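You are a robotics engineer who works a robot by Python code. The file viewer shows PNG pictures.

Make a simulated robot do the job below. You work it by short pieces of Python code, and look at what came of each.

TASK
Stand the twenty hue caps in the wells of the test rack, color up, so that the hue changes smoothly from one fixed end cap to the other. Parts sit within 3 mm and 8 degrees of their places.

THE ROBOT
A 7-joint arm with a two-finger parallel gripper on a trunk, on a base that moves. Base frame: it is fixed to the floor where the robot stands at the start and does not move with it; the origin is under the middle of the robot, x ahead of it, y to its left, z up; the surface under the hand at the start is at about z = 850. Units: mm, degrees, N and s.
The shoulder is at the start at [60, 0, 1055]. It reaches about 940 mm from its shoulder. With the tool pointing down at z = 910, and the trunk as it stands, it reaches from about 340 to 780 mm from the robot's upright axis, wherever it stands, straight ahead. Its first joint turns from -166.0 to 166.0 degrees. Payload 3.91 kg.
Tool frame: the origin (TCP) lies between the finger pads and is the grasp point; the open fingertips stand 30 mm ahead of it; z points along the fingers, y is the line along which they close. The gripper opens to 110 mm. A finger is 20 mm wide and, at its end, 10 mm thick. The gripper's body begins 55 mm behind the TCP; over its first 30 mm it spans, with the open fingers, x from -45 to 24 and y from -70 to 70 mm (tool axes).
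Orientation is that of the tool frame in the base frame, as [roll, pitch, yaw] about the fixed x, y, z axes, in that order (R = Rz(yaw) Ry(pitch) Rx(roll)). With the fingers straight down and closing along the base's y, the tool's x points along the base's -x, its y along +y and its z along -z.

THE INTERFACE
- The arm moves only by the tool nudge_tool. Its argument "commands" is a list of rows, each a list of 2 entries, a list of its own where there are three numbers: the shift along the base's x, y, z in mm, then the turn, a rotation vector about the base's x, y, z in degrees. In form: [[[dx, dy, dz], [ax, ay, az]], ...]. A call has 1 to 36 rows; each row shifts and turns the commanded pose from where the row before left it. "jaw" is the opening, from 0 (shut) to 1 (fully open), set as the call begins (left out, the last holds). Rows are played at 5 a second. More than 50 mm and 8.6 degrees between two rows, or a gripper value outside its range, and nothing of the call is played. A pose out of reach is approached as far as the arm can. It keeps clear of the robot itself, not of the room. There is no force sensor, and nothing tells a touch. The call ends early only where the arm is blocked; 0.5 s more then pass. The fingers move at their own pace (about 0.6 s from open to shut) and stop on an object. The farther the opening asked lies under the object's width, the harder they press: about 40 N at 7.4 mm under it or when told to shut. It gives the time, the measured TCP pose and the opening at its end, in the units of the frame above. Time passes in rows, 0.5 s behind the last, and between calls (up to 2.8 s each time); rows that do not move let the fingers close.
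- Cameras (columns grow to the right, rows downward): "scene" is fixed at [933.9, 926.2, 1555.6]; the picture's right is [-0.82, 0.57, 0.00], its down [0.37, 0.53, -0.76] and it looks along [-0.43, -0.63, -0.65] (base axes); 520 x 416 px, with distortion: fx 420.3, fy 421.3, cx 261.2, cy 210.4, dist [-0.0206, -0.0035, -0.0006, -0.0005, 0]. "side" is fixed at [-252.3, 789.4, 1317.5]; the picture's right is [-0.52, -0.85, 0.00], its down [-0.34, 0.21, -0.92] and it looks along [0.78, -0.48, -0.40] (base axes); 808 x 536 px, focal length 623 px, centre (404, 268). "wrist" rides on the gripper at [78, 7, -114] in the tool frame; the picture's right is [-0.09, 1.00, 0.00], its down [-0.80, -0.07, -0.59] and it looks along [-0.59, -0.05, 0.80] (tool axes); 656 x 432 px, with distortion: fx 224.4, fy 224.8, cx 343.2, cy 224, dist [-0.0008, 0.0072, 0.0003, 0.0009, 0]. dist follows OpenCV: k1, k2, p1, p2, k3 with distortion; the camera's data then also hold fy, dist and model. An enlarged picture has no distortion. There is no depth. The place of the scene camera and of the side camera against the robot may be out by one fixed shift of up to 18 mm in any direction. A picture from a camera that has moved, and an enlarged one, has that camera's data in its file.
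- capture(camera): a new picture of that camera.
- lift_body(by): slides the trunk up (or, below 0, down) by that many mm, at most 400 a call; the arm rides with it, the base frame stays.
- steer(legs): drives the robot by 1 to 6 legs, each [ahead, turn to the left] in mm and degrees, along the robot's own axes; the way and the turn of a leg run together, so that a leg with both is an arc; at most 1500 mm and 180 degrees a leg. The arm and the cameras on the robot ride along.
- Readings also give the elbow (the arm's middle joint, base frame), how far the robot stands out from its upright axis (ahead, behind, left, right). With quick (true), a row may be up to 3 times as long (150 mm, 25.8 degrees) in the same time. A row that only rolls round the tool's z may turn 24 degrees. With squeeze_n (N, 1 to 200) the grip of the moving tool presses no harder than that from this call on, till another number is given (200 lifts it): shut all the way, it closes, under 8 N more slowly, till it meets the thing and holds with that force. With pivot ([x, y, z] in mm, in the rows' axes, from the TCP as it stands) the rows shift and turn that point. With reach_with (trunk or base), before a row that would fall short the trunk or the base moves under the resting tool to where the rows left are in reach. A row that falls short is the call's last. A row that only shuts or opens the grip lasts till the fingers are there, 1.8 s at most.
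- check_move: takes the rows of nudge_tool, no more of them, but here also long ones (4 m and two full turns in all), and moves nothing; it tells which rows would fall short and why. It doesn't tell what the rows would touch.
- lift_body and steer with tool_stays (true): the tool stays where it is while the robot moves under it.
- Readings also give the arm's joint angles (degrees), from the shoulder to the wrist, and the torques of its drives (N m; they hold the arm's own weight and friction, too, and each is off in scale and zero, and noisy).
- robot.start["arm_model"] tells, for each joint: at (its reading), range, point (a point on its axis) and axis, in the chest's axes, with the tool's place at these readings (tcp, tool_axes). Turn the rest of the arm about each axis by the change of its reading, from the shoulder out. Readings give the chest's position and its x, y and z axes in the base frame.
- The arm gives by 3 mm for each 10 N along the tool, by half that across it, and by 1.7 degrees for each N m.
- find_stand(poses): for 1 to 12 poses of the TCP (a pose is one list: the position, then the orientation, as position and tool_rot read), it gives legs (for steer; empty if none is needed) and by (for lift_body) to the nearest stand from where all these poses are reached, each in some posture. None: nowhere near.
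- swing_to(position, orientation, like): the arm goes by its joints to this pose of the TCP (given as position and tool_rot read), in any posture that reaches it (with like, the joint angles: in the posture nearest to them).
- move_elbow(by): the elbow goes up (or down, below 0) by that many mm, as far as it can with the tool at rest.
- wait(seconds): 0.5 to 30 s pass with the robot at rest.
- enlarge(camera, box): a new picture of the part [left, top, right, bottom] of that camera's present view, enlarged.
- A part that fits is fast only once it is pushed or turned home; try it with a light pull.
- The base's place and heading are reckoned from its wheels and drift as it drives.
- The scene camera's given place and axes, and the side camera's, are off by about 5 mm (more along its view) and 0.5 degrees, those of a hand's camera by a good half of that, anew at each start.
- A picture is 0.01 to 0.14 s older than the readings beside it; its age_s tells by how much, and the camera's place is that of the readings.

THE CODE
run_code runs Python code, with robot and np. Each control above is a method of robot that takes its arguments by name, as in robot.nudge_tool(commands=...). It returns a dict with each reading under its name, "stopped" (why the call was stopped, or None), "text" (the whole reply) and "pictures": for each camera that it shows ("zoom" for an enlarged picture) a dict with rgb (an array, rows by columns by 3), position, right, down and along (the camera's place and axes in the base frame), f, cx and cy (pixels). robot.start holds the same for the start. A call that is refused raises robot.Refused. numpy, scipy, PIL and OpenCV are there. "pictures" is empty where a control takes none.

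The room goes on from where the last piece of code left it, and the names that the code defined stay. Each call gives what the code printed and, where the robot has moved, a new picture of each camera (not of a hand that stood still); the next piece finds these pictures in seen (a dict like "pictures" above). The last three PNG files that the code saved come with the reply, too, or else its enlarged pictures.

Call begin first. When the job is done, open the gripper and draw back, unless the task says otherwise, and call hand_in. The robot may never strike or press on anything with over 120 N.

Request:
begin()

```text
The code runs in /workdir/runs/start0.
time: 0.0
position: [374.1, 170.9, 1106.9]
tool_rot: [180.0, 0.1, 179.9]
finger_gap: 110.3
joint angles: [-23.8, -1.4, 4.6, 118.1, 0.1, 63.3, 28.3]
joint torques: [-0.19, -9.15, 0.15, -7.11, 0.02, 0.04, -0.05]
elbow: [82.7, 15.4, 1432.9]
trunk travel left (down, up): [-500.0, 110.0]
robot x, y, heading: [-1.3, 0.2, 0.0]
stands out: [430.0, 250.0, 271.0, 258.0]
chest position: [1.0, -0.5, 1055.0]
chest axes: [[1.0, 0.0, 0.0], [0.0, 1.0, -0.0001], [0.0, 0.0001, 1.0]]
at 0 s; pictures: scene, wrist, side
```

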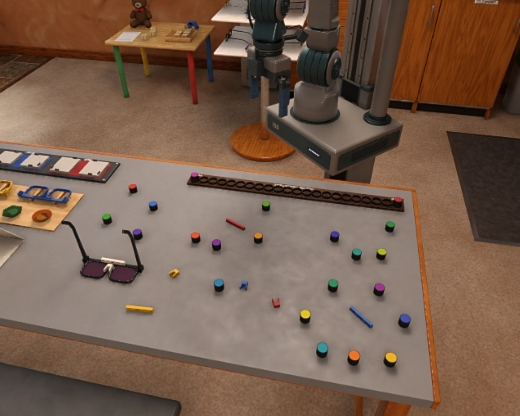

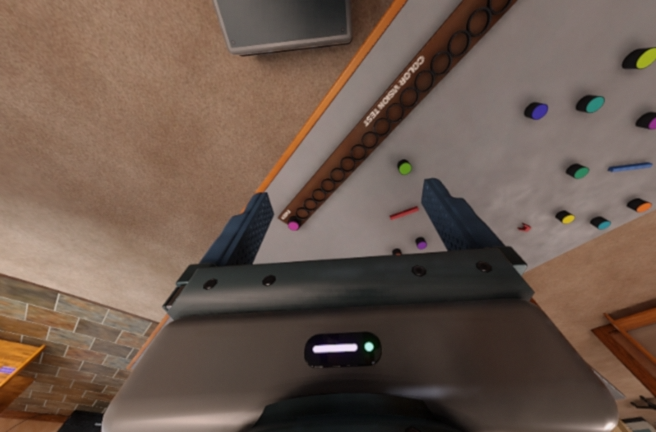

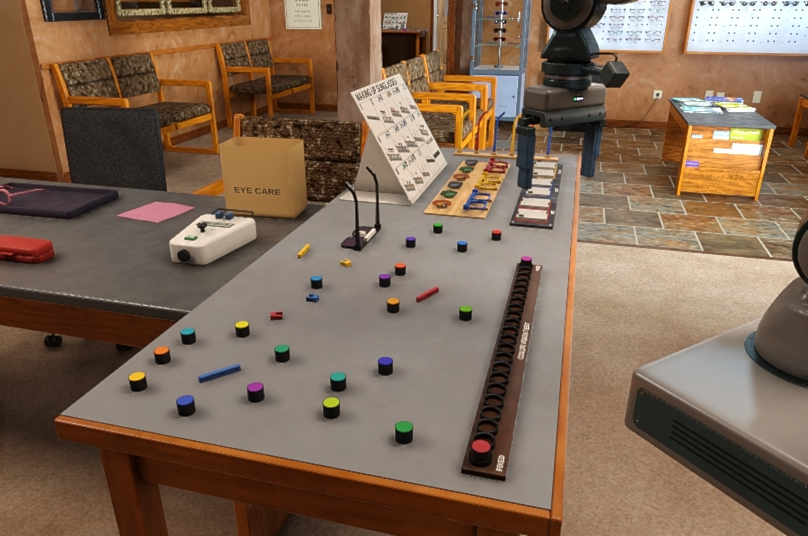

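```python
import numpy as np, cv2
from PIL import Image
s=robot.start
print({k:(v if k not in('pictures','text') else None) for k,v in s.items()})
for c,p in s['pictures'].items():
    print(c,{k:v for k,v in p.items() if k!='rgb'})
r=robot.enlarge(camera='scene',box=[170,150,440,380]);print({k:v for k,v in r['pictures']['zoom'].items() if k!='rgb'}, r['pictures']['zoom']['rgb'].shape)
r=robot.enlarge(camera='side',box=[100,200,600,500])
```

```text
{'stopped': None, 'text': None, 'time': 0.0, 'position': [374.1, 170.9, 1106.9], 'tool_rot': [180.0, 0.1, 179.9], 'finger_gap': 110.3, 'joint angles': [-23.8, -1.4, 4.6, 118.1, 0.1, 63.3, 28.3], 'joint torques': [-0.19, -9.15, 0.15, -7.11, 0.02, 0.04, -0.05], 'elbow': [82.7, 15.4, 1432.9], 'trunk travel left (down, up)': [-500.0, 110.0], 'robot x, y, heading': [-1.3, 0.2, 0.0], 'stands out': [430.0, 250.0, 271.0, 258.0], 'chest position': [1.0, -0.5, 1055.0], 'chest axes': [[1.0, 0.0, 0.0], [0.0, 1.0, -0.0001], [0.0, 0.0001, 1.0]], 'pictures': None, 'arm_model': {'at': [-23.78, -1.42, 4.59, 118.12, 0.13, 63.3, 28.3], 'range': [[-164.0, 164.0], [-84.0, 118.0], [-147.0, 147.0], [2.0, 147.0], [-164.0, 164.0], [-115.0, 115.0], [-172.0, 172.0]], 'point': [[60.0, -0.1, -159.9], [60.0, -0.1, 0.1], [57.4, -1.3, 114.0], [84.6, 14.0, 380.9], [187.6, 69.6, 364.3], [374.8, 170.4, 257.4], [374.8, 170.4, 187.4]], 'axis': [[0.0, 0.0001, -1.0], [-0.4033, 0.9151, 0.0001], [-0.0227, -0.0101, 0.9997], [-0.4751, 0.8799, -0.0019], [0.7865, 0.4237, -0.4493], [-0.4743, 0.8804, 0.0001], [0.0, 0.0001, -1.0]], 'slides': [False, False, False, False, False, False, False], 'tcp': [374.8, 170.4, 52.4], 'tool_axes': [[-1.0, -0.0001, 0.0], [-0.0001, 1.0, 0.0001], [0.0, 0.0001, -1.0]]}}
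scene {'position': array([ 933.9,  926.2, 1555.6]), 'right': array([-0.8232,  0.5677,  0.    ]), 'down': array([ 0.3678,  0.5334, -0.7617]), 'along': array([-0.4324, -0.627 , -0.648 ]), 'f': 420.3, 'cx': 261.2, 'cy': 210.4, 'fy': 421.3, 'dist': array([-0.0206, -0.0035, -0.0006, -0.0005,  0.    ]), 'model': 'radial', 'age_s': 0.048}
wrist {'position': array([ 297.4,  177.6, 1222.2]), 'right': array([8.720e-02, 9.962e-01, 6.000e-04]), 'down': array([ 0.8004, -0.0704,  0.5953]), 'along': array([ 0.593 , -0.0514, -0.8035]), 'f': 224.4, 'cx': 343.2, 'cy': 224.0, 'fy': 224.8, 'dist': array([-0.0008,  0.0072,  0.0003,  0.0009,  0.    ]), 'model': 'radial', 'age_s': 0.046}
side {'position': array([-252.3,  789.4, 1317.5]), 'right': array([-0.5211, -0.8535,  0.    ]), 'down': array([-0.3412,  0.2083, -0.9166]), 'along': array([ 0.7823, -0.4777, -0.3998]), 'f': 622.9, 'cx': 404.0, 'cy': 268.0, 'age_s': 0.102}
{'position': array([ 933.9,  926.2, 1555.6]), 'right': array([-0.8232,  0.5677,  0.    ]), 'down': array([ 0.3678,  0.5334, -0.7617]), 'along': array([-0.4324, -0.627 , -0.648 ]), 'f': 758.4, 'cx': 179.7, 'cy': 109.0, 'age_s': 0.048} (417, 520, 3)
at 0 s; pictures: 002_zoom.png, 003_zoom.png
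```

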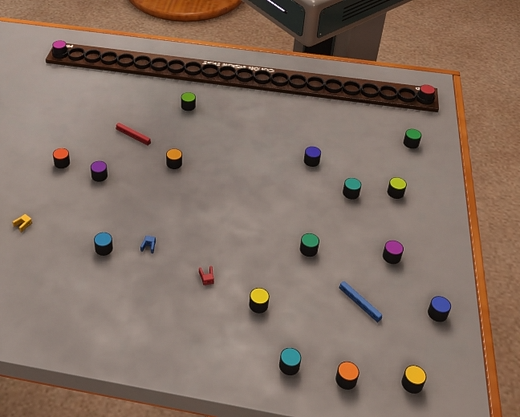

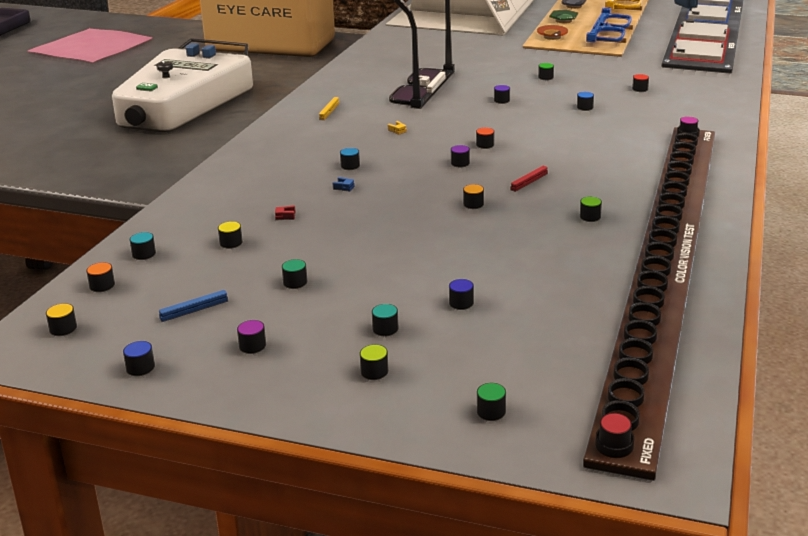

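```python
from scipy.spatial.transform import Rotation as Rot
from scipy import ndimage as ndi
import colorsys
def ray(p,uv):
    uv=np.array(uv,float).reshape(-1,2)
    K=np.array([[p['f'],0,p['cx']],[0,p.get('fy',p['f']),p['cy']],[0,0,1]])
    d=np.array(p.get('dist',np.zeros(5)),float)
    n=cv2.undistortPoints(uv.reshape(-1,1,2),K,d).reshape(-1,2)
    v=n[:,:1]*p['right']+n[:,1:]*p['down']+p['along']
    return v/np.linalg.norm(v,axis=1,keepdims=True)
def onz(p,uv,z):
    v=ray(p,uv); t=(z-p['position'][2])/v[:,2]
    return p['position']+v*t[:,None]
def proj(p,X):
    X=np.array(X,float).reshape(-1,3)-p['position']
    Rm=np.array([p['right'],p['down'],p['along']])
    Xc=X@np.linalg.inv(Rm)
    K=np.array([[p['f'],0,p['cx']],[0,p.get('fy',p['f']),p['cy']],[0,0,1]])
    d=np.array(p.get('dist',np.zeros(5)),float)
    uv,_=cv2.projectPoints(Xc,np.zeros(3),np.zeros(3),K,d)
    return uv.reshape(-1,2)
def tri(obs):
    A=np.zeros((3,3));b=np.zeros(3)
    for p,uv in obs:
        v=ray(p,uv)[0];M=np.eye(3)-np.outer(v,v);A+=M;b+=M@p['position']
    X=np.linalg.solve(A,b)
    res=[np.linalg.norm(np.cross(X-p['position'],ray(p,uv)[0])) for p,uv in obs]
    return X,res
P0=s['pictures']
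sc=[(133,187),(153,204),(107,216),(138,232),(195,236),(216,242),(258,236),(266,204),(219,283),(335,235),(357,253),(382,252),(390,225),(333,283),(379,287),(305,314),(405,319),(322,348),(353,355),(390,357),(194,175),(398,200)]
sd=[(496,232),(462,243),(438,226),(410,239),(400,266),(385,277),(393,302),(465,310),(316,279),(385,362),(338,377),(331,403),(404,427),(282,349),(255,387),(242,325),(185,401),(188,332),(162,351),(137,377),(526,259),(481,447)]
def refine(p,uv,r=7):
    im=p['rgb'].astype(float);u,v=uv
    w=im[v-r:v+r+1,u-r:u+r+1]
    c=im[v-1:v+1,u-1:u+2].reshape(-1,3).mean(0)
    m=np.linalg.norm(w-c,axis=2)<0.35*np.linalg.norm(c)
    ch=w.max(2)-w.min(2); m&=ch>0.55*(c.max()-c.min())
    l,n=ndi.label(m); k=l[r,r]
    if k==0: return np.array(uv,float),c
    yy,xx=np.nonzero(l==k)
    return np.array([xx.mean()+u-r,yy.mean()+v-r]),np.median(w[l==k],0)
C0=[]
for i,(a,b) in enumerate(zip(sc,sd)):
    ua,ca=refine(P0['scene'],a);ub,cb=refine(P0['side'],b,12)
    X,res=tri([(P0['scene'],ua),(P0['side'],ub)])
    C0.append(X)
    print(i,X.round(1),np.round(res,1),ca,cb,round(colorsys.rgb_to_hsv(*ca)[0]*360),round(colorsys.rgb_to_hsv(*cb)[0]*360))
C0=np.array(C0)
```

```text
0 [704.8 -25.9 863.6] [2.5 2.5] [187.  76.  63.] [203.  85.  71.] 6 6
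1 [689.7  76.4 863.4] [2. 2.] [ 76.  113.  168.5] [ 86.5 126.5 181. ] 216 215
2 [805.   53.4 859.5] [3. 3.] [ 78. 151.  60.] [38.  91.  26.5] 108 109
3 [763.1 153.3 863.6] [1.7 1.7] [104.  63. 142.] [112.   76.5 155. ] 271 267
4 [653.7 243.8 864.6] [1.8 1.8] [204.  94.  62.] [220. 107.  72.] 14 14
5 [624.9 293.5 864.4] [1.8 1.8] [123.   57.5 135. ] [132.  69. 148.] 291 288
6 [532.2 330.3 865.1] [2.3 2.3] [196. 132.  57.] [217. 147.  60.] 32 33
7 [449.3 245.2 865.3] [2.8 2.8] [109. 144.  52.] [116. 165.  55.] 83 87
8 [680.7 400.7 864.5] [1.3 1.3] [ 64.5 127.  160. ] [ 74. 136. 173.] 201 202
9 [380.  431.8 865.7] [2.3 2.3] [ 68.  57. 138.] [ 72.  61. 160.] 248 247
10 [378.1 503.8 865.9] [2.3 2.3] [ 62. 138. 121.] [ 59. 156. 138.] 167 169
11 [331.2 535.5 866.4] [2.2 2.2] [172.5 179.5  57.5] [181. 197.  48.] 63 66
12 [245.4 483.7 866.5] [2.9 2.9] [ 64. 128.  68.] [ 57. 150.  72.] 124 130
13 [483.5 540.3 865.6] [1.8 1.8] [ 61. 138.  98.] [ 61. 147. 103.] 149 149
14 [411.  603.7 866.5] [2. 2.] [147.   58.5 133.5] [158.  60. 148.] 309 306
15 [580.4 566.5 865.7] [1.3 1.3] [225. 195.  55.] [229. 205.  60.] 49 51
16 [427.1 686.9 866.5] [1.5 1.5] [ 71.  81. 158.] [ 72.  88. 174.] 233 231
17 [601.6 641.9 865.6] [0.9 0.9] [ 60.5 147.  154. ] [ 66.  155.  162.5] 184 185
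18 [564.4 686.8 866.1] [1. 1.] [226. 118.  52.] [230. 125.  56.] 23 24
19 [512.8 727.9 866.6] [0.9 0.9] [232. 176.  51.] [239. 186.  56.] 41 43
20 [545.   33.8 872.2] [2.6 2.6] [175.  78. 134.] [190.  86. 151.] 325 322
21 [165.2 434.7 875.1] [3.6 3.6] [152.  64.  64.] [182.  61.  62.] 0 360
at 0 s; pictures: none, as the robot has not moved
```

```python
print(tri([(P0['scene'],(331,153)),(P0['side'],(632,372))]))
for z in (850,):
    print('table edge scene',onz(P0['scene'],[(414,191),(200,163),(0,143),(437,402),(0,322)],z).round())
    print('table edge side',onz(P0['side'],[(563,515),(578,200),(57,418)],z).round())
print('plat',onz(P0['scene'],[(267,108),(331,153),(402,126)],895).round())
poses=[[*C0[i][:2],885,180,0,180+45] for i in (19,18,17,16,2)]
print(robot.find_stand(poses=[[float(x) for x in p] for p in poses])['text'])
poses=[[*C0[i][:2],885,180,0,180+45] for i in (19,17,2,20,21)]+[[305,288,890,180,0,225]]
print(robot.find_stand(poses=[[float(x) for x in p] for p in poses])['text'])
r=robot.enlarge(camera='scene',box=[230,60,450,236])
r=robot.enlarge(camera='side',box=[430,400,560,486])
```

```text
(array([172.51651651, 185.14463506, 882.06406575]), [np.float64(5.530398121687865), np.float64(5.530398121687817)])
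table edge scene [[  71.  414.  850.]
 [ 490.  -40.  850.]
 [ 966. -509.  850.]
 [ 502.  826.  850.]
 [1085.  230.  850.]]
table edge side [[  63.  414.  850.]
 [ 799. -363.  850.]
 [ 494.  826.  850.]]
plat [[ 173. -143.  895.]
 [ 182.  191.  895.]
 [-111.  201.  895.]]
legs: [[0.0, 26.6], [335.4, 0.0], [0.0, -26.6]]
by: 100.0
legs: [[0.0, 26.6], [335.4, 0.0], [0.0, 3.4]]
by: -300.0
at 0 s; pictures: scene, wrist, side, 006_zoom.png, 007_zoom.png
```

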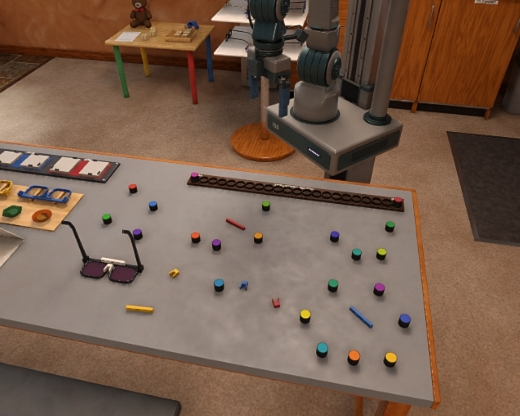

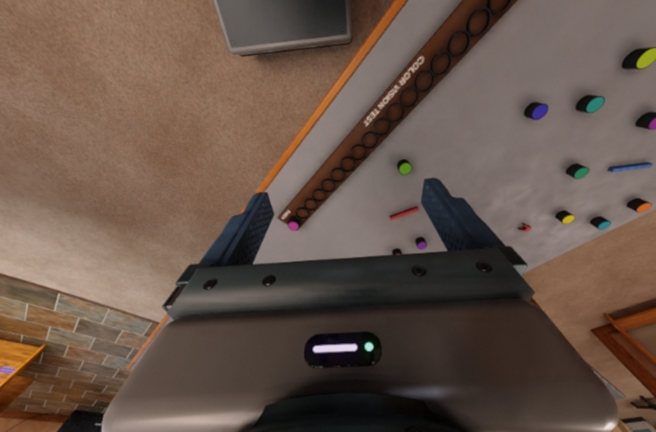

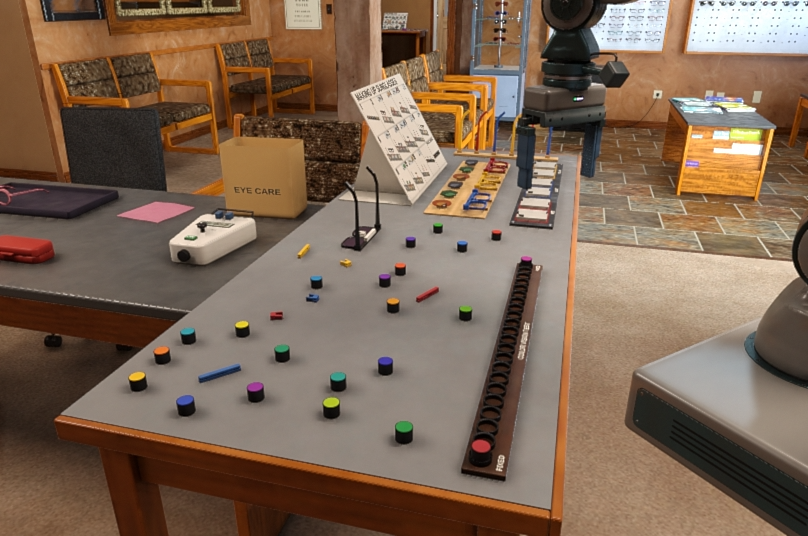

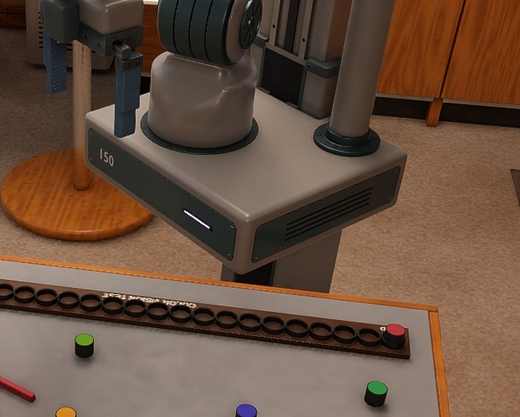

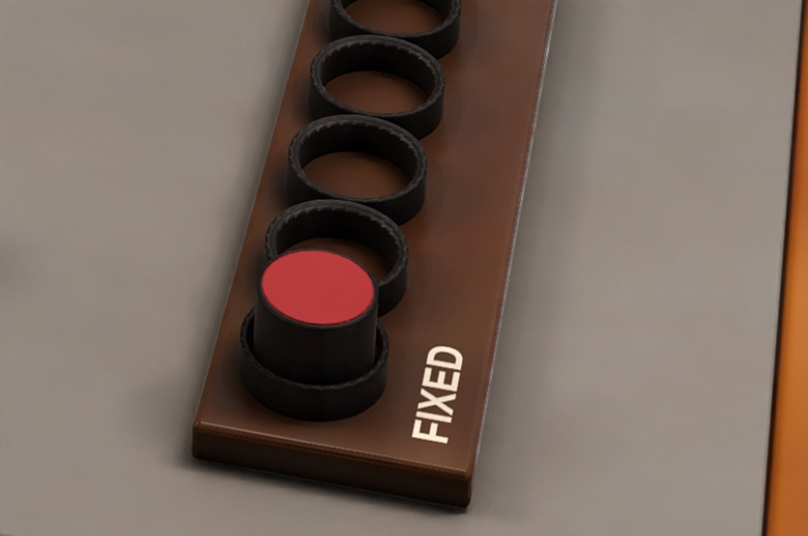

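```python
cur=np.array(s['position'])
def chk(p,rv=(0,0,0)):
    r=robot.check_move(commands=[[[float(x) for x in (np.array(p)-cur)],[float(x) for x in rv]]])
    print(p,rv,r['text'].replace('\n',' | '))
for x in (290,310,330,350): chk((x,0,890),(0,0,90))
for x in (770,780,790,800): chk((x,0,885))
chk((820,0,885),(0,-12,0))
chk((890,0,885),(0,-33,0))
```

```text
(290, 0, 890) (0, 0, 90) would fall short: row 1 (row 1: joint 4 at its end (1 is at the shoulder); short by 87.0 mm and 27.0 degrees; the last pose is in reach with the trunk moved by -150.0 mm; with reach_with the robot looks for a place from which the rows are in reach)
(310, 0, 890) (0, 0, 90) would fall short: row 1 (row 1: joint 4 at its end (1 is at the shoulder); short by 61.0 mm and 19.0 degrees; the last pose is in reach with the trunk moved by -100.0 mm; with reach_with the robot looks for a place from which the rows are in reach)
(330, 0, 890) (0, 0, 90) would fall short: row 1 (row 1: joint 4 at its end (1 is at the shoulder); short by 25.0 mm and 8.0 degrees; the last pose is in reach with the trunk moved by -50.0 mm; with reach_with the robot looks for a place from which the rows are in reach)
(350, 0, 890) (0, 0, 90) every row is in reach
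(770, 0, 885) (0, 0, 0) every row is in reach
(780, 0, 885) (0, 0, 0) every row is in reach
(790, 0, 885) (0, 0, 0) every row is in reach
(800, 0, 885) (0, 0, 0) would fall short: row 1 (row 1: the arm is stretched; short by 9.0 mm and 0.0 degrees; no clear posture reaches the last pose from here; it does with the base 100.0 mm ahead and 0.0 to the left; it does with the tool turned by [21.0, -21.0, 0.0] degrees about the base axes; with reach_with the robot looks for a place from which the rows are in reach)
(820, 0, 885) (0, -12, 0) every row is in reach
(890, 0, 885) (0, -33, 0) every row is in reach
at 0 s; pictures: scene, wrist, side
```

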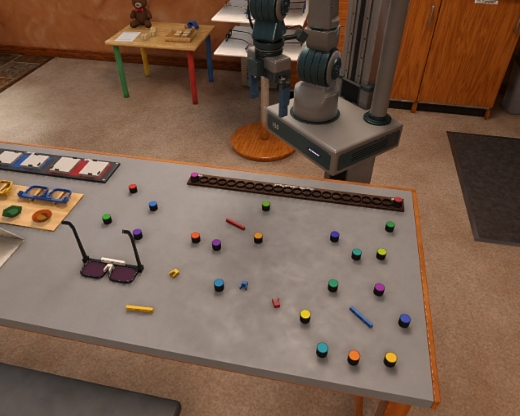

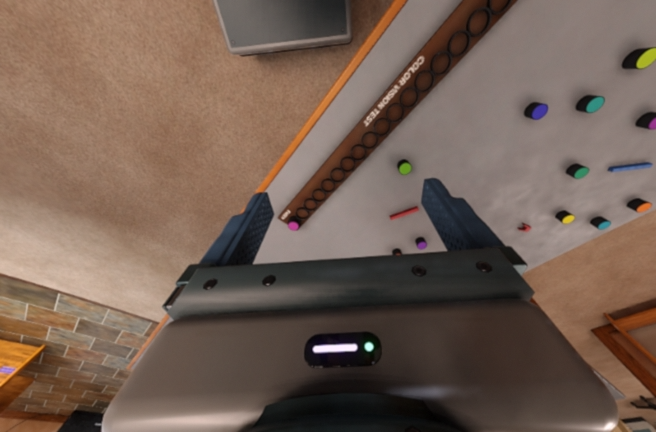

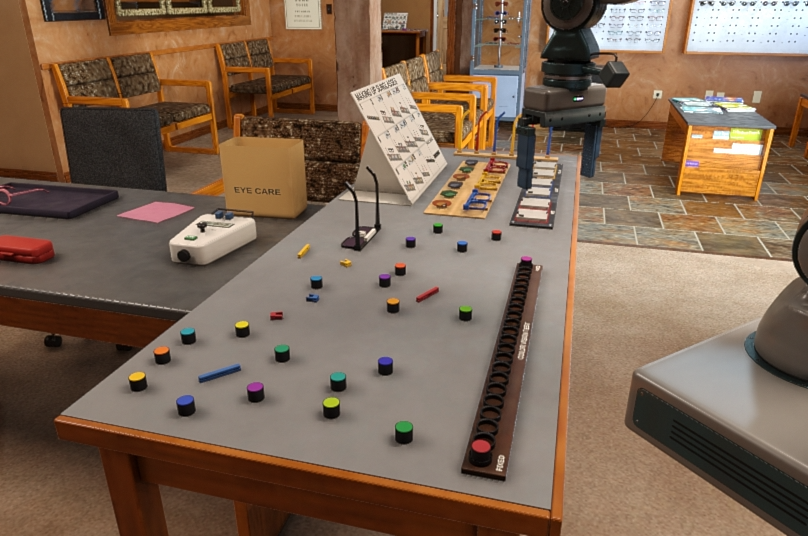

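```python
r=robot.steer(legs=[[0,43.5],[55,0]]);print(r['text'])
```

```text
time: 3.2
position: [186.8, 424.1, 1106.8]
tool_rot: [180.0, 0.0, -135.4]
finger_gap: 110.3
joint angles: [-23.8, -1.4, 4.6, 118.2, 0.1, 63.2, 28.3]
joint torques: [-0.24, -9.29, 0.19, -7.13, 0.07, 0.09, -0.07]
elbow: [92.0, 108.6, 1437.8]
trunk travel left (down, up): [-500.0, 110.0]
robot x, y, heading: [37.7, 41.8, 44.7]
stands out: [430.0, 255.0, 271.0, 258.0]
chest position: [39.3, 38.0, 1054.6]
chest axes: [[0.7111, 0.7031, -0.0005], [-0.7031, 0.7111, -0.0001], [0.0003, 0.0004, 1.0]]
at 3 s; pictures: scene, wrist, side
```

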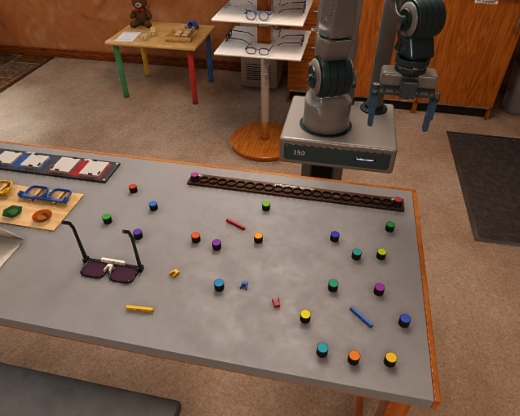

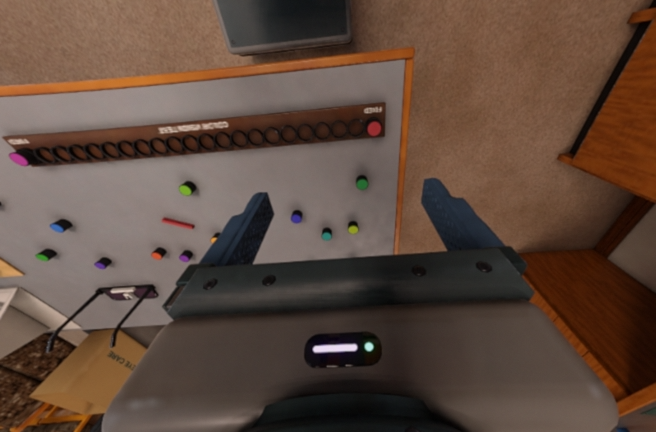

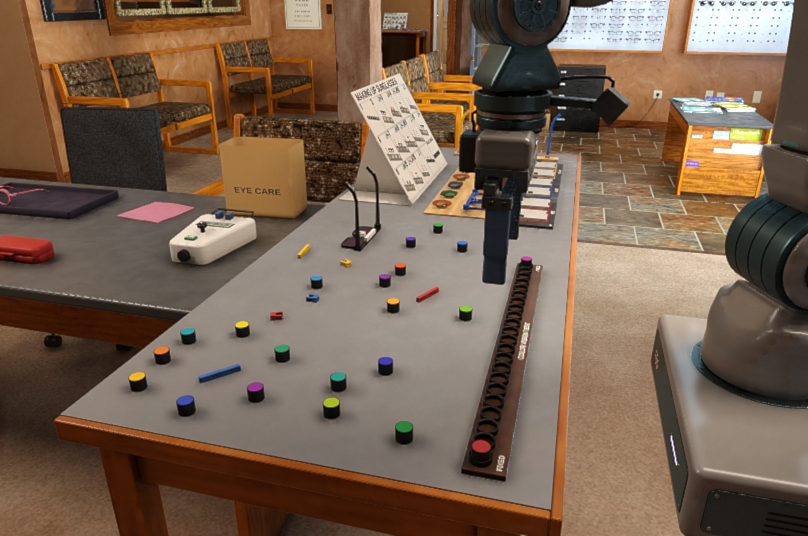

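```python
LAST=r
D0=np.diag([-1.,1,-1])
def Rt(psi,tilt=0): return Rot.from_euler('z',psi,degrees=True).as_matrix()@Rot.from_euler('y',-tilt,degrees=True).as_matrix()@D0
def pose(r=None):
    r=r or LAST
    return np.array(r['position'],float),Rot.from_euler('xyz',r['tool_rot'],degrees=True).as_matrix()
CMD=[*pose()]
def rows_to(p0,R0,p1,R1,step=40,rstep=8):
    dp=np.array(p1,float)-p0; rv=Rot.from_matrix(R1@R0.T).as_rotvec(degrees=True)
    n=max(1,int(np.ceil(max(np.linalg.norm(dp)/step,np.linalg.norm(rv)/rstep))))
    return [[[float(x) for x in dp/n],[float(x) for x in rv/n]] for _ in range(n)]
def play(rows,**kw):
    global LAST
    for i in range(0,len(rows),36):
        LAST=robot.nudge_tool(commands=rows[i:i+36],**kw)
        if LAST['stopped']: 
            print('STOPPED',LAST['text']); CMD[:]=pose(); raise RuntimeError('stopped')
    return LAST
def go(p,R=None,step=40,rstep=8,**kw):
    R=CMD[1] if R is None else R
    rows=rows_to(CMD[0],CMD[1],p,R,step,rstep)
    play(rows,**kw); CMD[:]=[np.array(p,float),R]
    return LAST
def err():
    p,R=pose(); return (p-CMD[0]).round(1),Rot.from_matrix(R@CMD[1].T).as_rotvec(degrees=True).round(2)
Z0=[[0,0,0],[0,0,0]]
go([330,450,1010],Rt(45)); print(LAST['text'],err())
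print(LAST['pictures'].keys())
z=robot.enlarge(camera='wrist',box=[180,60,508,276]);print(z['text'],{k:v for k,v in z['pictures']['zoom'].items() if k!='rgb'},z['pictures']['zoom']['rgb'].shape)
```

```text
time: 4.7
position: [330.2, 450.2, 1010.4]
tool_rot: [179.8, -0.2, -134.8]
finger_gap: 110.3
joint angles: [-13.0, 17.4, -2.0, 111.6, 1.0, 51.3, 10.0]
joint torques: [-0.59, -15.08, 0.0, -6.16, -0.04, -0.02, -0.01]
elbow: [164.6, 204.0, 1404.9]
joints allow a turn about the tool's z of: [220.0, -240.0]
trunk travel left (down, up): [-500.0, 110.0]
robot x, y, heading: [37.7, 41.8, 44.7]
stands out: [548.0, 255.0, 271.0, 258.0]
chest position: [38.8, 37.5, 1054.7]
chest axes: [[0.7112, 0.703, 0.0003], [-0.703, 0.7112, -0.0001], [-0.0003, -0.0001, 1.0]] (array([0.2, 0.2, 0.4]), array([-0.  ,  0.28,  0.2 ]))
dict_keys([])
2.00 times; it has an f, cx and cy of its own {'position': array([ 271.3,  399. , 1125.9]), 'right': array([-0.6446,  0.7645,  0.001 ]), 'down': array([0.6172, 0.5198, 0.5906]), 'along': array([ 0.451 ,  0.3814, -0.8069]), 'f': 449.7, 'cx': 327.0, 'cy': 330.4, 'age_s': 0.025} (437, 656, 3)
at 5 s; pictures: scene, wrist, side, 023_zoom.png
```

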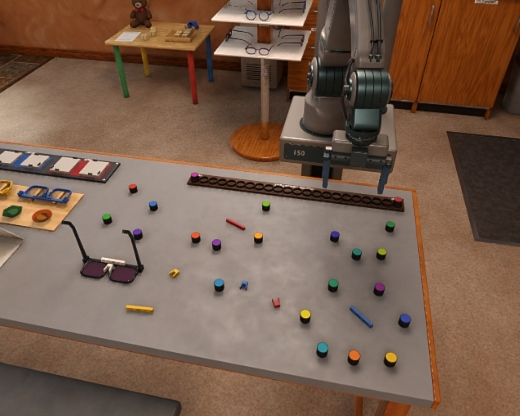

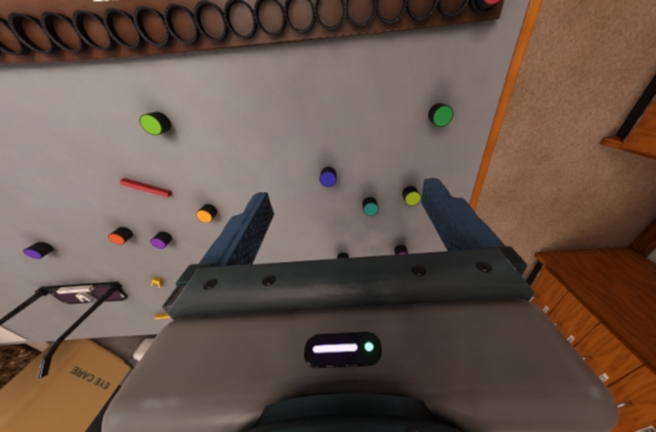

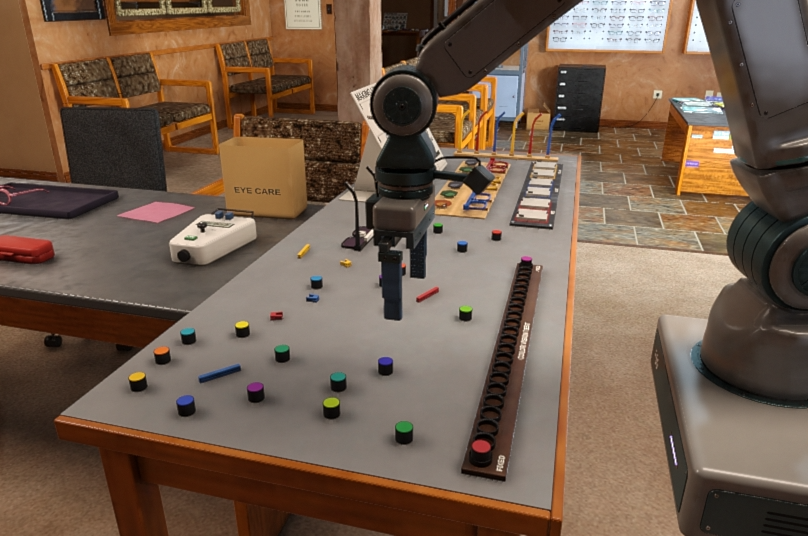

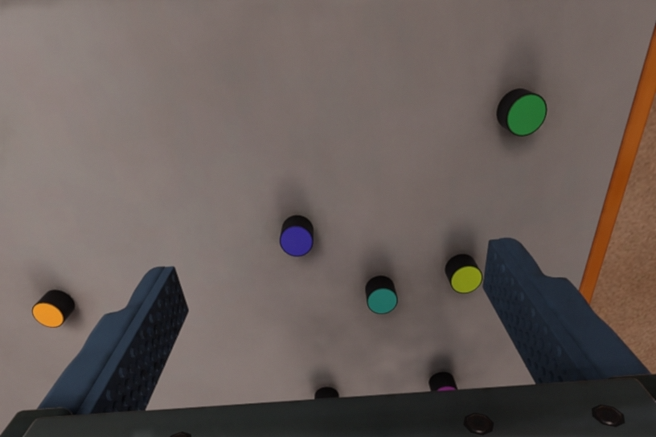

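```python
CAP=C0.copy()
def zoom_at(uv,w=110):
    h=w*432/656
    l=min(max(uv[0]-w/2,0),656-w);t=min(max(uv[1]-h/2,0),432-h)
    z=robot.enlarge(camera='wrist',box=[int(round(l)),int(round(t)),int(round(l+w)),int(round(t+h))])
    return z['pictures']['zoom']
def fitcircle(P):
    A=np.c_[2*P,np.ones(len(P))];b=(P**2).sum(1);x=np.linalg.lstsq(A,b,rcond=None)[0]
    c=x[:2];rr=np.sqrt(x[2]+c@c);return c,rr,np.std(np.linalg.norm(P-c,axis=1))
def disc(p,X,tol=14):
    im=cv2.GaussianBlur(p['rgb'].astype(np.float32),(0,0),1.0)
    ch=im.max(2)-im.min(2); sat=ch/(im.max(2)+1)
    m=(sat>0.42)&(im.max(2)>62)
    l,n=ndi.label(m); best=None
    for k in range(1,n+1):
        mk=l==k
        if mk.sum()<150: continue
        col=np.median(im[mk],0)
        # half-level edge between the top's colour and the black rim
        d=col-col.mean(); f=((im-im.mean(2,keepdims=True))@d)/(d@d)
        m2=(f>0.5)&ndi.binary_dilation(mk,iterations=3)
        cs,_=cv2.findContours(m2.astype(np.uint8),cv2.RETR_EXTERNAL,cv2.CHAIN_APPROX_NONE)
        if not cs: continue
        c=max(cs,key=len)[:,0,:].astype(float)
        if len(c)<20: continue
        P=onz(p,c,X[2])[:,:2]; cc,rr,sd_=fitcircle(P)
        dist=np.linalg.norm(cc-X[:2])
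        if dist<tol and 7<rr<12 and sd_<0.35 and (best is None or dist<best['d']):
            best=dict(X=np.r_[cc,X[2]],r=rr,sd=sd_,d=dist,col=col)
    return best
OBS=[];VIEWS=[]
def survey(maxd=380):
    w=robot.capture(camera='wrist');p=w['pictures']['wrist']
    tp,tR=pose(w) if 'position' in w else pose()
    VIEWS.append((tp,tR,p)); out=[]
    uv=proj(p,CAP)
    for i in range(22):
        dv=CAP[i]-p['position']
        if dv@p['along']<30 or np.linalg.norm(dv)>maxd: continue
        u,v=uv[i]
        if not(25<u<630 and 20<v<245): continue
        z=zoom_at(uv[i]); b=disc(z,CAP[i])
        if b is None: continue
        v=b['X']-z['position'];v/=np.linalg.norm(v)
        OBS.append(dict(i=i,view=len(VIEWS)-1,o=z['position'].copy(),v=v,tR=tR,tp=tp,**b))
        out.append((i,*(b['X']-CAP[i])[:2].round(1),round(b['r'],2),round(b['sd'],2)))
    print(tp,[tuple(float(x) for x in o) for o in out])
survey()
for p_,psi in [([330,450,960],45),([400,520,960],45),([400,520,980],100),([380,480,980],135),([380,480,980],-10),([380,480,980],-45)]:
    go(p_,Rt(psi)); robot.wait(seconds=0.5); survey()
print(LAST['text'])
```

```text
[ 330.2  450.2 1010.4] []
[329.7 448.3 960.1] []
[399.5 519.  961.1] []
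[399.5 518.7 981.3] []
[379.5 479.6 981.1] []
[378.6 479.8 980.6] []
[378.8 479.8 981. ] []
time: 19.0
position: [378.8, 479.8, 981.0]
tool_rot: [-179.9, 0.1, 135.1]
finger_gap: 110.3
joint angles: [-24.6, 27.9, -20.6, 102.9, 12.1, 51.6, 88.3]
joint torques: [0.4, -17.77, -1.64, -6.43, 0.1, 0.13, -0.04]
elbow: [169.8, 268.3, 1372.3]
joints allow a turn about the tool's z of: [120.0, -320.0]
trunk travel left (down, up): [-500.0, 110.0]
robot x, y, heading: [37.7, 41.8, 44.7]
stands out: [622.0, 255.0, 271.0, 258.0]
chest position: [39.1, 37.6, 1054.6]
chest axes: [[0.7111, 0.7031, 0.0], [-0.7031, 0.7111, 0.0], [0.0, 0.0, 1.0]]
at 19 s; pictures: scene, wrist, side, 092_zoom.png, 093_zoom.png, 094_zoom.png
```

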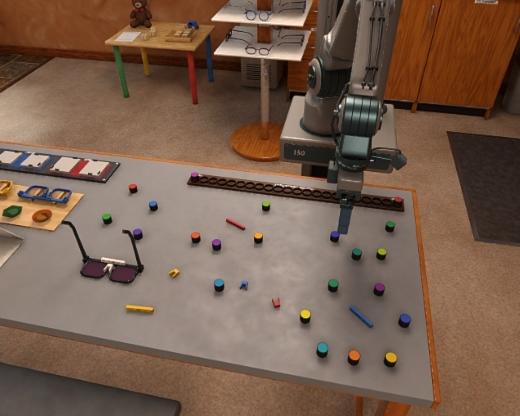

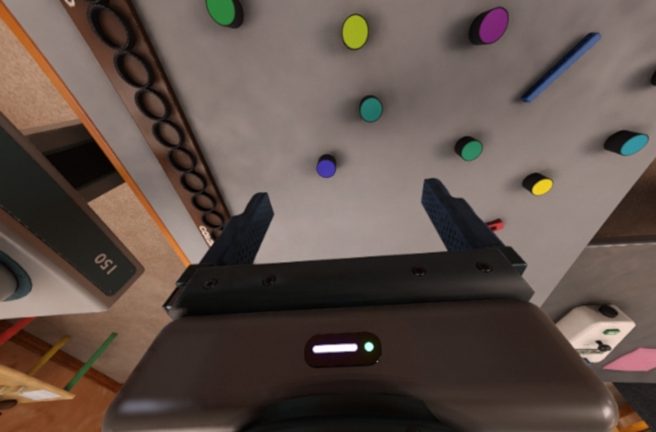

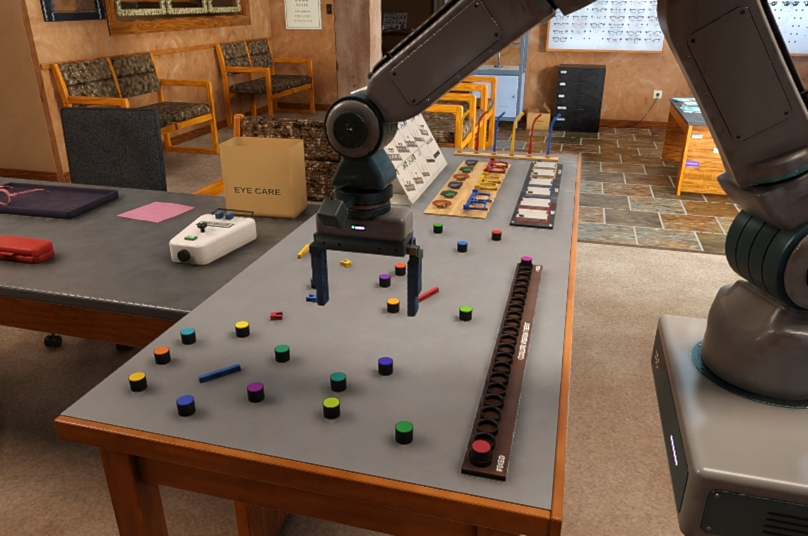

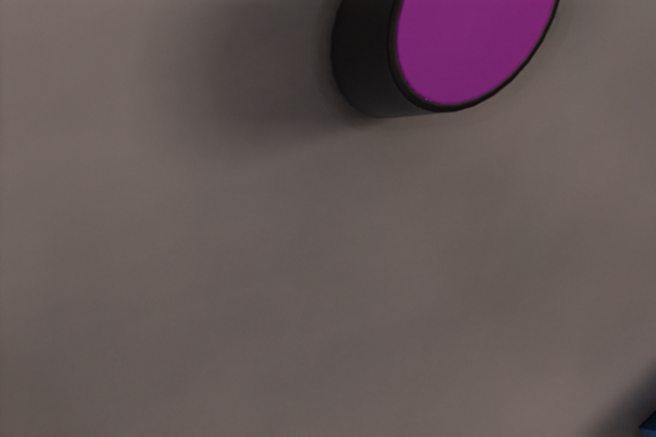

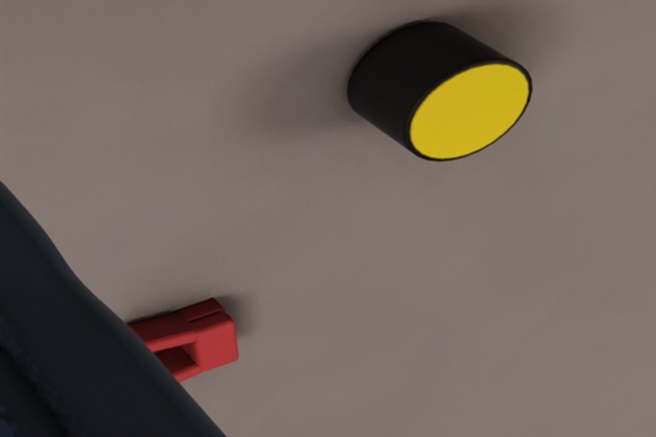

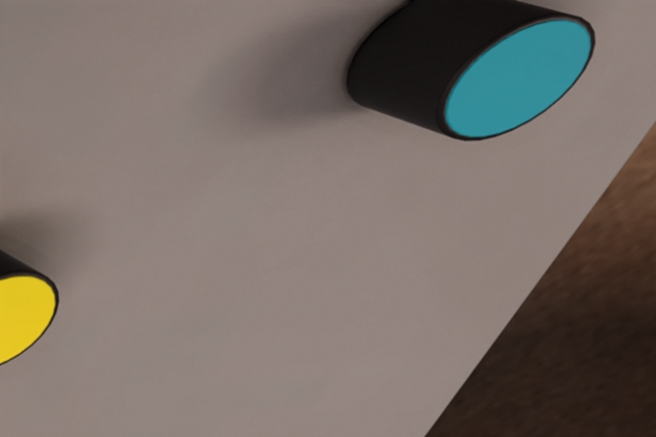

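```python
def blobs(p,z=866):
    im=p['rgb'].astype(np.float32);ch=im.max(2)-im.min(2);sat=ch/(im.max(2)+1)
    m=(sat>0.45)&(im.max(2)>70);l,n=ndi.label(m);out=[]
    for k in range(1,n+1):
        yy,xx=np.nonzero(l==k)
        if not 60<len(yy)<1500 or yy.max()>260 or yy.min()<1 or xx.min()<1 or xx.max()>654: continue
        P=onz(p,np.c_[xx,yy],z)[:,:2];ev=np.sqrt(np.linalg.eigvalsh(np.cov(P.T)))
        if 3.5<ev[0] and ev[1]<6: out.append((P.mean(0),round(colorsys.rgb_to_hsv(*np.median(im[yy,xx],0))[0]*360)))
    return out
A=[];B=[]
for tp,tR,p in VIEWS:
    for c,h in blobs(p):
        d=np.linalg.norm(C0[:,:2]-c,axis=1);i=d.argmin()
        print(i,h,(c-C0[i,:2]).round(1),end='; ')
        if d[i]<42: A.append(C0[i,:2]);B.append(c)
    print()
A=np.array(A);B=np.array(B)
M,_=cv2.estimateAffinePartial2D(A,B,ransacReprojThreshold=8);print(M)
```

```text
7 17 [-106.7   33.7]; 7 17 [-89.   15.8]; 7 19 [-71.2  -2.6]; 7 18 [-52.1 -20.9]; 12 129 [-5.2 26.8]; 7 83 [-0.7 31.5]; 9 247 [-4.4 30. ]; 11 65 [-5.8 29.4]; 10 171 [-5.4 29.7]; 6 35 [-0.8 33.2]; 5 15 [ 31.2 -14.7]; 5 288 [ 0.7 34.5]; 3 270 [ 5.9 36.1]; 
12 130 [-5.3 26.5]; 7 83 [-0.4 31.1]; 9 247 [-4.2 29.8]; 11 65 [-5.3 28.4]; 10 171 [-5.4 29.4]; 6 34 [-0.8 33.2]; 
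9 247 [-4.6 29.4]; 11 65 [-6.3 28.6]; 10 171 [-5.6 29.2]; 6 33 [-2.2 32.4]; 5 288 [-0.6 33.5]; 14 308 [-6.9 30.6]; 13 152 [-5.9 31.3]; 
8 219 [-66.4  59. ]; 9 247 [-9.5 30. ]; 15 359 [  7.1 -32.1]; 12 129 [-10.4  27.3]; 21 24 [-51.3  68.5]; 10 171 [-10.2  30. ]; 13 153 [-10.5  32.5]; 11 65 [-11.4  29.5]; 15 50 [-9.3 34.9]; 14 306 [-11.7  32.3]; 18 187 [26.4 -9.7]; 
15 359 [  5.7 -34.8]; 15 51 [-12.   33.4]; 9 247 [-11.4  28.2]; 13 152 [-13.   30.9]; 18 187 [ 23.7 -10.8]; 10 171 [-12.5  28.2]; 18 23 [-13.9  34.3]; 11 65 [-13.7  27.7]; 12 129 [-12.1  25. ]; 19 43 [-14.9  33.8]; 
11 64 [-4.5 24.5]; 16 233 [-6.7 25.8]; 10 171 [-3.8 25.3]; 14 307 [-5.2 26.3]; 9 246 [-2.8 25.1]; 19 42 [-7.2 27.6]; 18 23 [-6.2 28.7]; 7 83 [-0.5 24.6]; 
14 307 [-5.9 24.4]; 11 65 [-4.9 22.6]; 10 171 [-4.2 23.5]; 17 187 [-7.4 27.7]; 13 153 [-5.1 25.8]; 9 247 [-3.2 23.7]; 15 50 [-4.7 27.9]; 
[[ 1.00153696 -0.02163513  3.75917306]
 [ 0.02163513  1.00153696 19.02852364]]
at 19 s; pictures: none, as the robot has not moved
```

```python
CAP[:,:2]=C0[:,:2]@M[:,:2].T+M[:,2]; CAP[:20,2]=866; CAP[20:,2]=873
OBS=[];VIEWS=[]
for p_,psi in [([380,500,980],-45),([380,480,950],-10),([380,500,950],45),([400,540,950],100),([380,500,980],135),([300,480,950],135),([440,600,980],80),([480,600,960],45),([330,450,1020],45)]:
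    go(p_,Rt(psi)); robot.wait(seconds=0.5); survey()
print(LAST['text'])
```

```text
[379.7 498.9 980.2] [(9.0, 2.6, -5.7, 9.65, 0.06), (10.0, 3.0, -5.7, 9.57, 0.04), (11.0, 3.1, -5.7, 9.59, 0.04), (12.0, 3.0, -5.4, 9.62, 0.04), (13.0, 2.6, -5.8, 9.59, 0.06), (14.0, 3.2, -6.0, 9.56, 0.04), (15.0, 2.9, -6.1, 9.66, 0.07), (17.0, 2.2, -6.8, 9.57, 0.06)]
[379.3 479.3 950.1] [(9.0, 2.3, -1.3, 9.71, 0.05), (10.0, 2.8, -1.0, 9.66, 0.05), (11.0, 2.5, -0.7, 9.68, 0.04), (14.0, 3.4, -0.5, 9.68, 0.05), (16.0, 4.1, -0.9, 9.67, 0.06)]
[380.  500.2 950.5] [(6.0, 0.5, 1.4, 9.84, 0.08), (9.0, -0.7, 1.8, 9.67, 0.04), (10.0, -0.1, 1.9, 9.67, 0.05), (11.0, -0.4, 2.1, 9.69, 0.05)]
[398.5 540.2 950.4] [(9.0, -4.7, 3.1, 9.61, 0.04), (10.0, -4.2, 3.0, 9.65, 0.05), (12.0, -4.2, 3.0, 9.64, 0.05), (14.0, -3.7, 4.1, 9.74, 0.07), (15.0, -2.0, 4.0, 9.82, 0.09)]
[379.8 498.5 980.4] [(9.0, -7.4, 0.6, 9.58, 0.05), (10.0, -6.8, 0.3, 9.62, 0.06), (11.0, -6.7, 0.5, 9.67, 0.07), (12.0, -6.8, 0.8, 9.64, 0.07), (13.0, -6.8, 0.3, 9.63, 0.06), (15.0, -6.0, -0.0, 9.69, 0.07), (17.0, -5.5, 0.3, 9.69, 0.08)]
[299.8 478.2 950. ] [(9.0, -6.5, -0.9, 9.68, 0.04), (10.0, -5.9, -0.5, 9.72, 0.05), (12.0, -7.2, -0.2, 9.74, 0.07), (13.0, -4.9, -0.1, 9.74, 0.07), (14.0, -5.0, 1.2, 9.81, 0.08)]
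[440.3 598.6 981.6] [(10.0, -2.1, 1.4, 9.6, 0.04), (11.0, -2.1, 1.6, 9.65, 0.04), (13.0, -1.9, 1.3, 9.63, 0.05), (14.0, -1.5, 1.8, 9.69, 0.06), (15.0, -0.5, 1.2, 9.74, 0.07), (16.0, -0.6, 2.1, 9.73, 0.08)]
[479.5 598.8 959.3] [(8.0, 1.4, 0.6, 9.76, 0.08), (13.0, 0.6, 1.1, 9.61, 0.04), (14.0, 1.0, 1.0, 9.63, 0.04), (15.0, 1.8, 1.1, 9.73, 0.08), (16.0, 1.6, 0.7, 9.66, 0.07)]
[ 329.6  449.8 1019.1] [(6.0, 1.8, 2.6, 9.81, 0.09), (7.0, 0.2, 2.4, 9.74, 0.06), (9.0, 0.7, 2.8, 9.69, 0.07), (10.0, 1.3, 3.1, 9.66, 0.08), (11.0, 1.0, 3.3, 9.71, 0.07), (12.0, 0.3, 3.0, 9.64, 0.05)]
time: 36.3
position: [329.6, 449.8, 1019.1]
tool_rot: [179.8, 0.0, -134.7]
finger_gap: 110.3
joint angles: [-9.1, 16.4, 2.7, 111.4, -0.8, 52.2, 11.7]
joint torques: [0.07, -15.4, 0.29, -6.54, 0.06, 0.12, -0.1]
elbow: [169.1, 198.9, 1409.4]
joints allow a turn about the tool's z of: [220.0, -240.0]
trunk travel left (down, up): [-500.0, 110.0]
robot x, y, heading: [37.7, 41.8, 44.7]
stands out: [547.0, 255.0, 271.0, 258.0]
chest position: [39.4, 38.7, 1054.9]
chest axes: [[0.7111, 0.7031, -0.0005], [-0.7031, 0.7111, -0.0002], [0.0002, 0.0005, 1.0]]
at 37 s; pictures: scene, wrist, side, 179_zoom.png, 180_zoom.png, 181_zoom.png
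```

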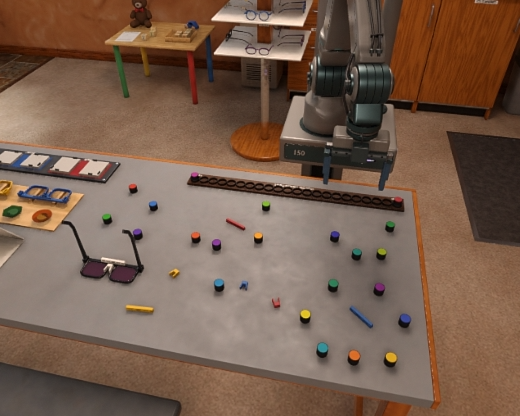

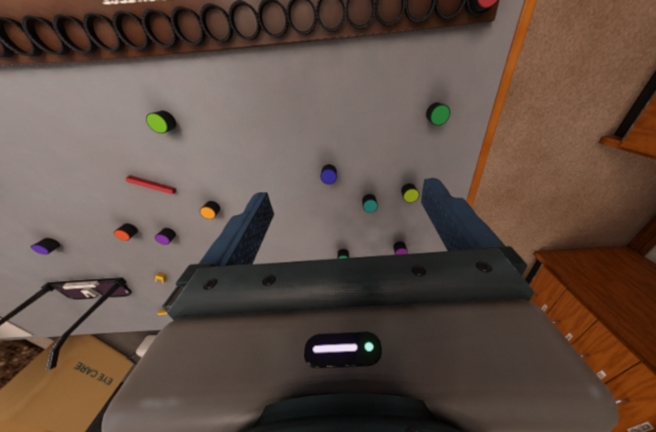

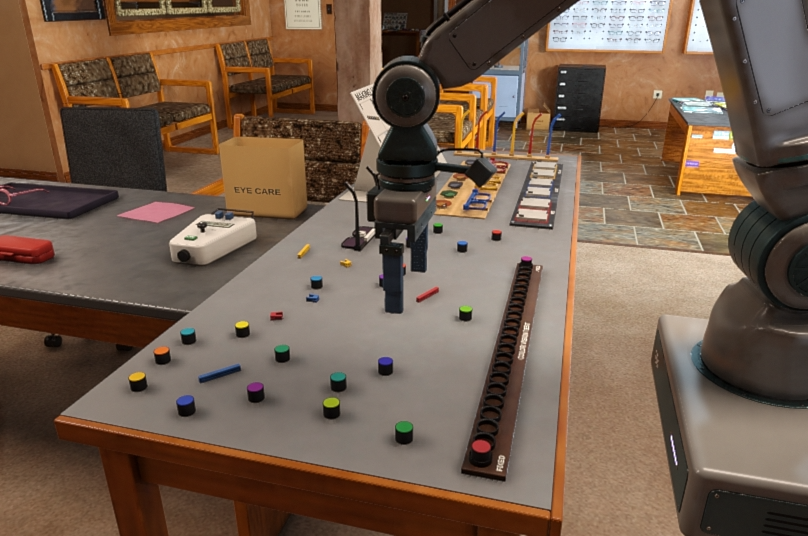

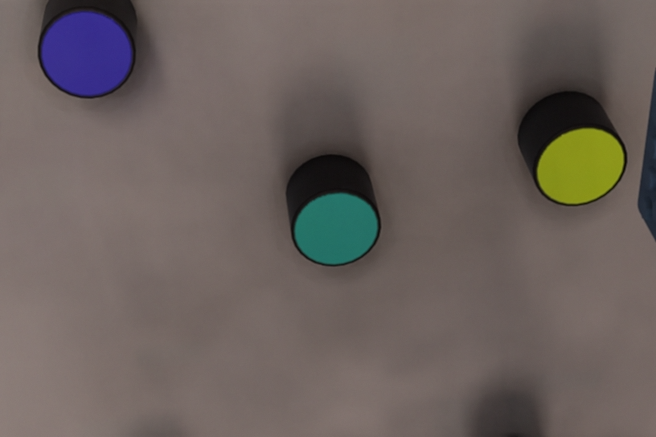

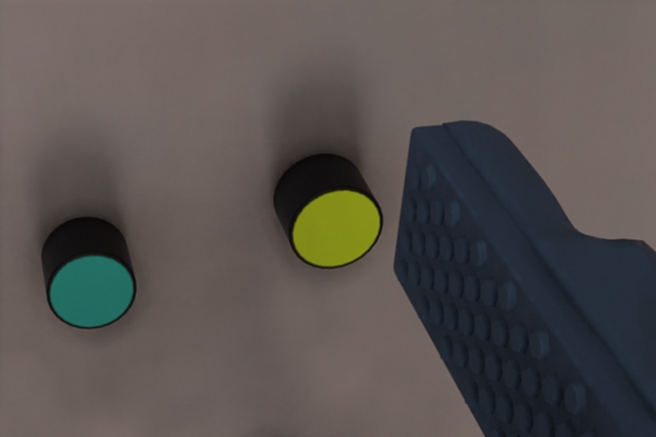

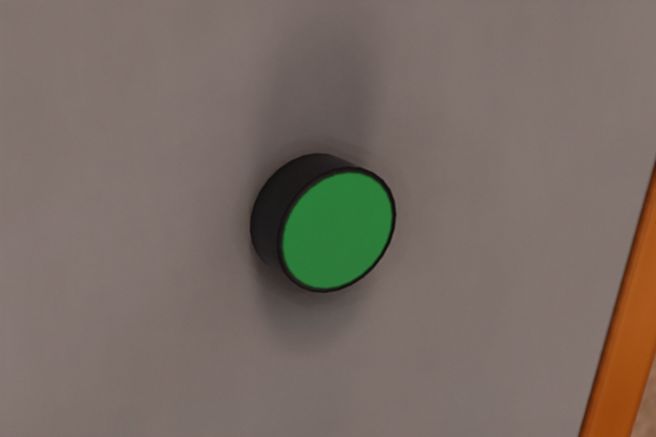

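```python
from scipy.optimize import least_squares
def bundle(OBS,verbose=True):
    ids=sorted({o['i'] for o in OBS if o['i']<20}); vs=sorted({o['view'] for o in OBS})
    O=[o for o in OBS if o['i']<20]
    def unpack(x):
        return x[:3],x[3:6],x[6],x[7],x[8:8+2*len(ids)].reshape(-1,2),x[8+2*len(ids):].reshape(-1,6)
    def f(x):
        t,w,z,rad,XY,V=unpack(x);res=[]
        dR=Rot.from_rotvec(w,degrees=True).as_matrix(); VR=Rot.from_rotvec(V[:,3:],degrees=True).as_matrix()
        for o in O:
            k=vs.index(o['view']);tR=o['tR']
            org=o['tp']+VR[k]@(o['o']-o['tp']+tR@t)+V[k,:3]
            v=VR[k]@tR@dR@tR.T@o['v']
            L=(z-org[2])/v[2];P=org+v*L
            res+=list((P[:2]-XY[ids.index(o['i'])])/0.15)
            res.append((o['r']*L/np.linalg.norm(o['X']-o['o'])-rad)/0.06)
        res+=list((V[:,:3]/0.3).ravel())+list((V[:,3:]/0.1).ravel())+list(t/4)+list(w/0.5)
        return np.array(res)
    x0=np.r_[np.zeros(6),866,9.6,CAP[ids,:2].ravel(),np.zeros(6*len(vs))]
    sol=least_squares(f,x0);t,w,z,rad,XY,V=unpack(sol.x)
    sd_=np.sqrt(np.diag(np.linalg.inv(sol.jac.T@sol.jac)))
    if verbose:
        print('t',t.round(2),'w',w.round(2),'z',z.round(2),'rad',rad.round(2),'sd',sd_[:8].round(2),'rms',np.sqrt(np.mean(sol.fun**2)));print(V.round(2))
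    return t,w,z,rad,dict(zip(ids,XY))
ct,cw,ztop,rad,XY=bundle(OBS)
for i in XY: print(i,XY[i].round(1),(XY[i]-CAP[i,:2]).round(1))
```

```text
t [ 3.37 -2.44  2.52] w [-0.3   0.32  0.17] z 864.39 rad 9.61 sd [0.29 0.22 3.96 0.05 0.07 0.11 3.95 0.02] rms 0.6838105143436388
[[-0.31  0.42  0.58  0.09  0.11 -0.05]
 [ 0.34 -0.43 -0.39 -0.16 -0.05 -0.01]
 [ 0.45  0.17 -0.1   0.04 -0.06 -0.01]
 [-0.13 -0.97 -0.11 -0.13  0.07 -0.02]
 [ 0.21 -0.56  0.86  0.02  0.01  0.05]
 [-0.19  0.88 -0.33  0.06  0.06  0.04]
 [-0.31  0.49 -0.21  0.07  0.06  0.06]
 [-0.11  0.06  0.13  0.04  0.06 -0.08]
 [ 0.04 -0.08 -0.43 -0.05  0.01  0.01]]
6 [525.6 359.2] [-4.1 -2.1]
7 [444.  272.9] [-4.4 -1.4]
8 [671.6 432.2] [-5.3 -2.9]
9 [372.3 457.4] [-2.7 -2.3]
10 [369.7 529. ] [-1.8 -2.7]
11 [322.2 560. ] [-1.6 -2.5]
12 [237.2 506.9] [-1.8 -1.9]
13 [474.1 567.4] [-2.2 -3.3]
14 [401.2 629.5] [-1.1 -3.1]
15 [570.8 594.9] [-2. -4.]
16 [416.5 712.5] [-0.2 -3.7]
17 [590.6 670.3] [-1.8 -4.7]
at 37 s; pictures: none, as the robot has not moved
```

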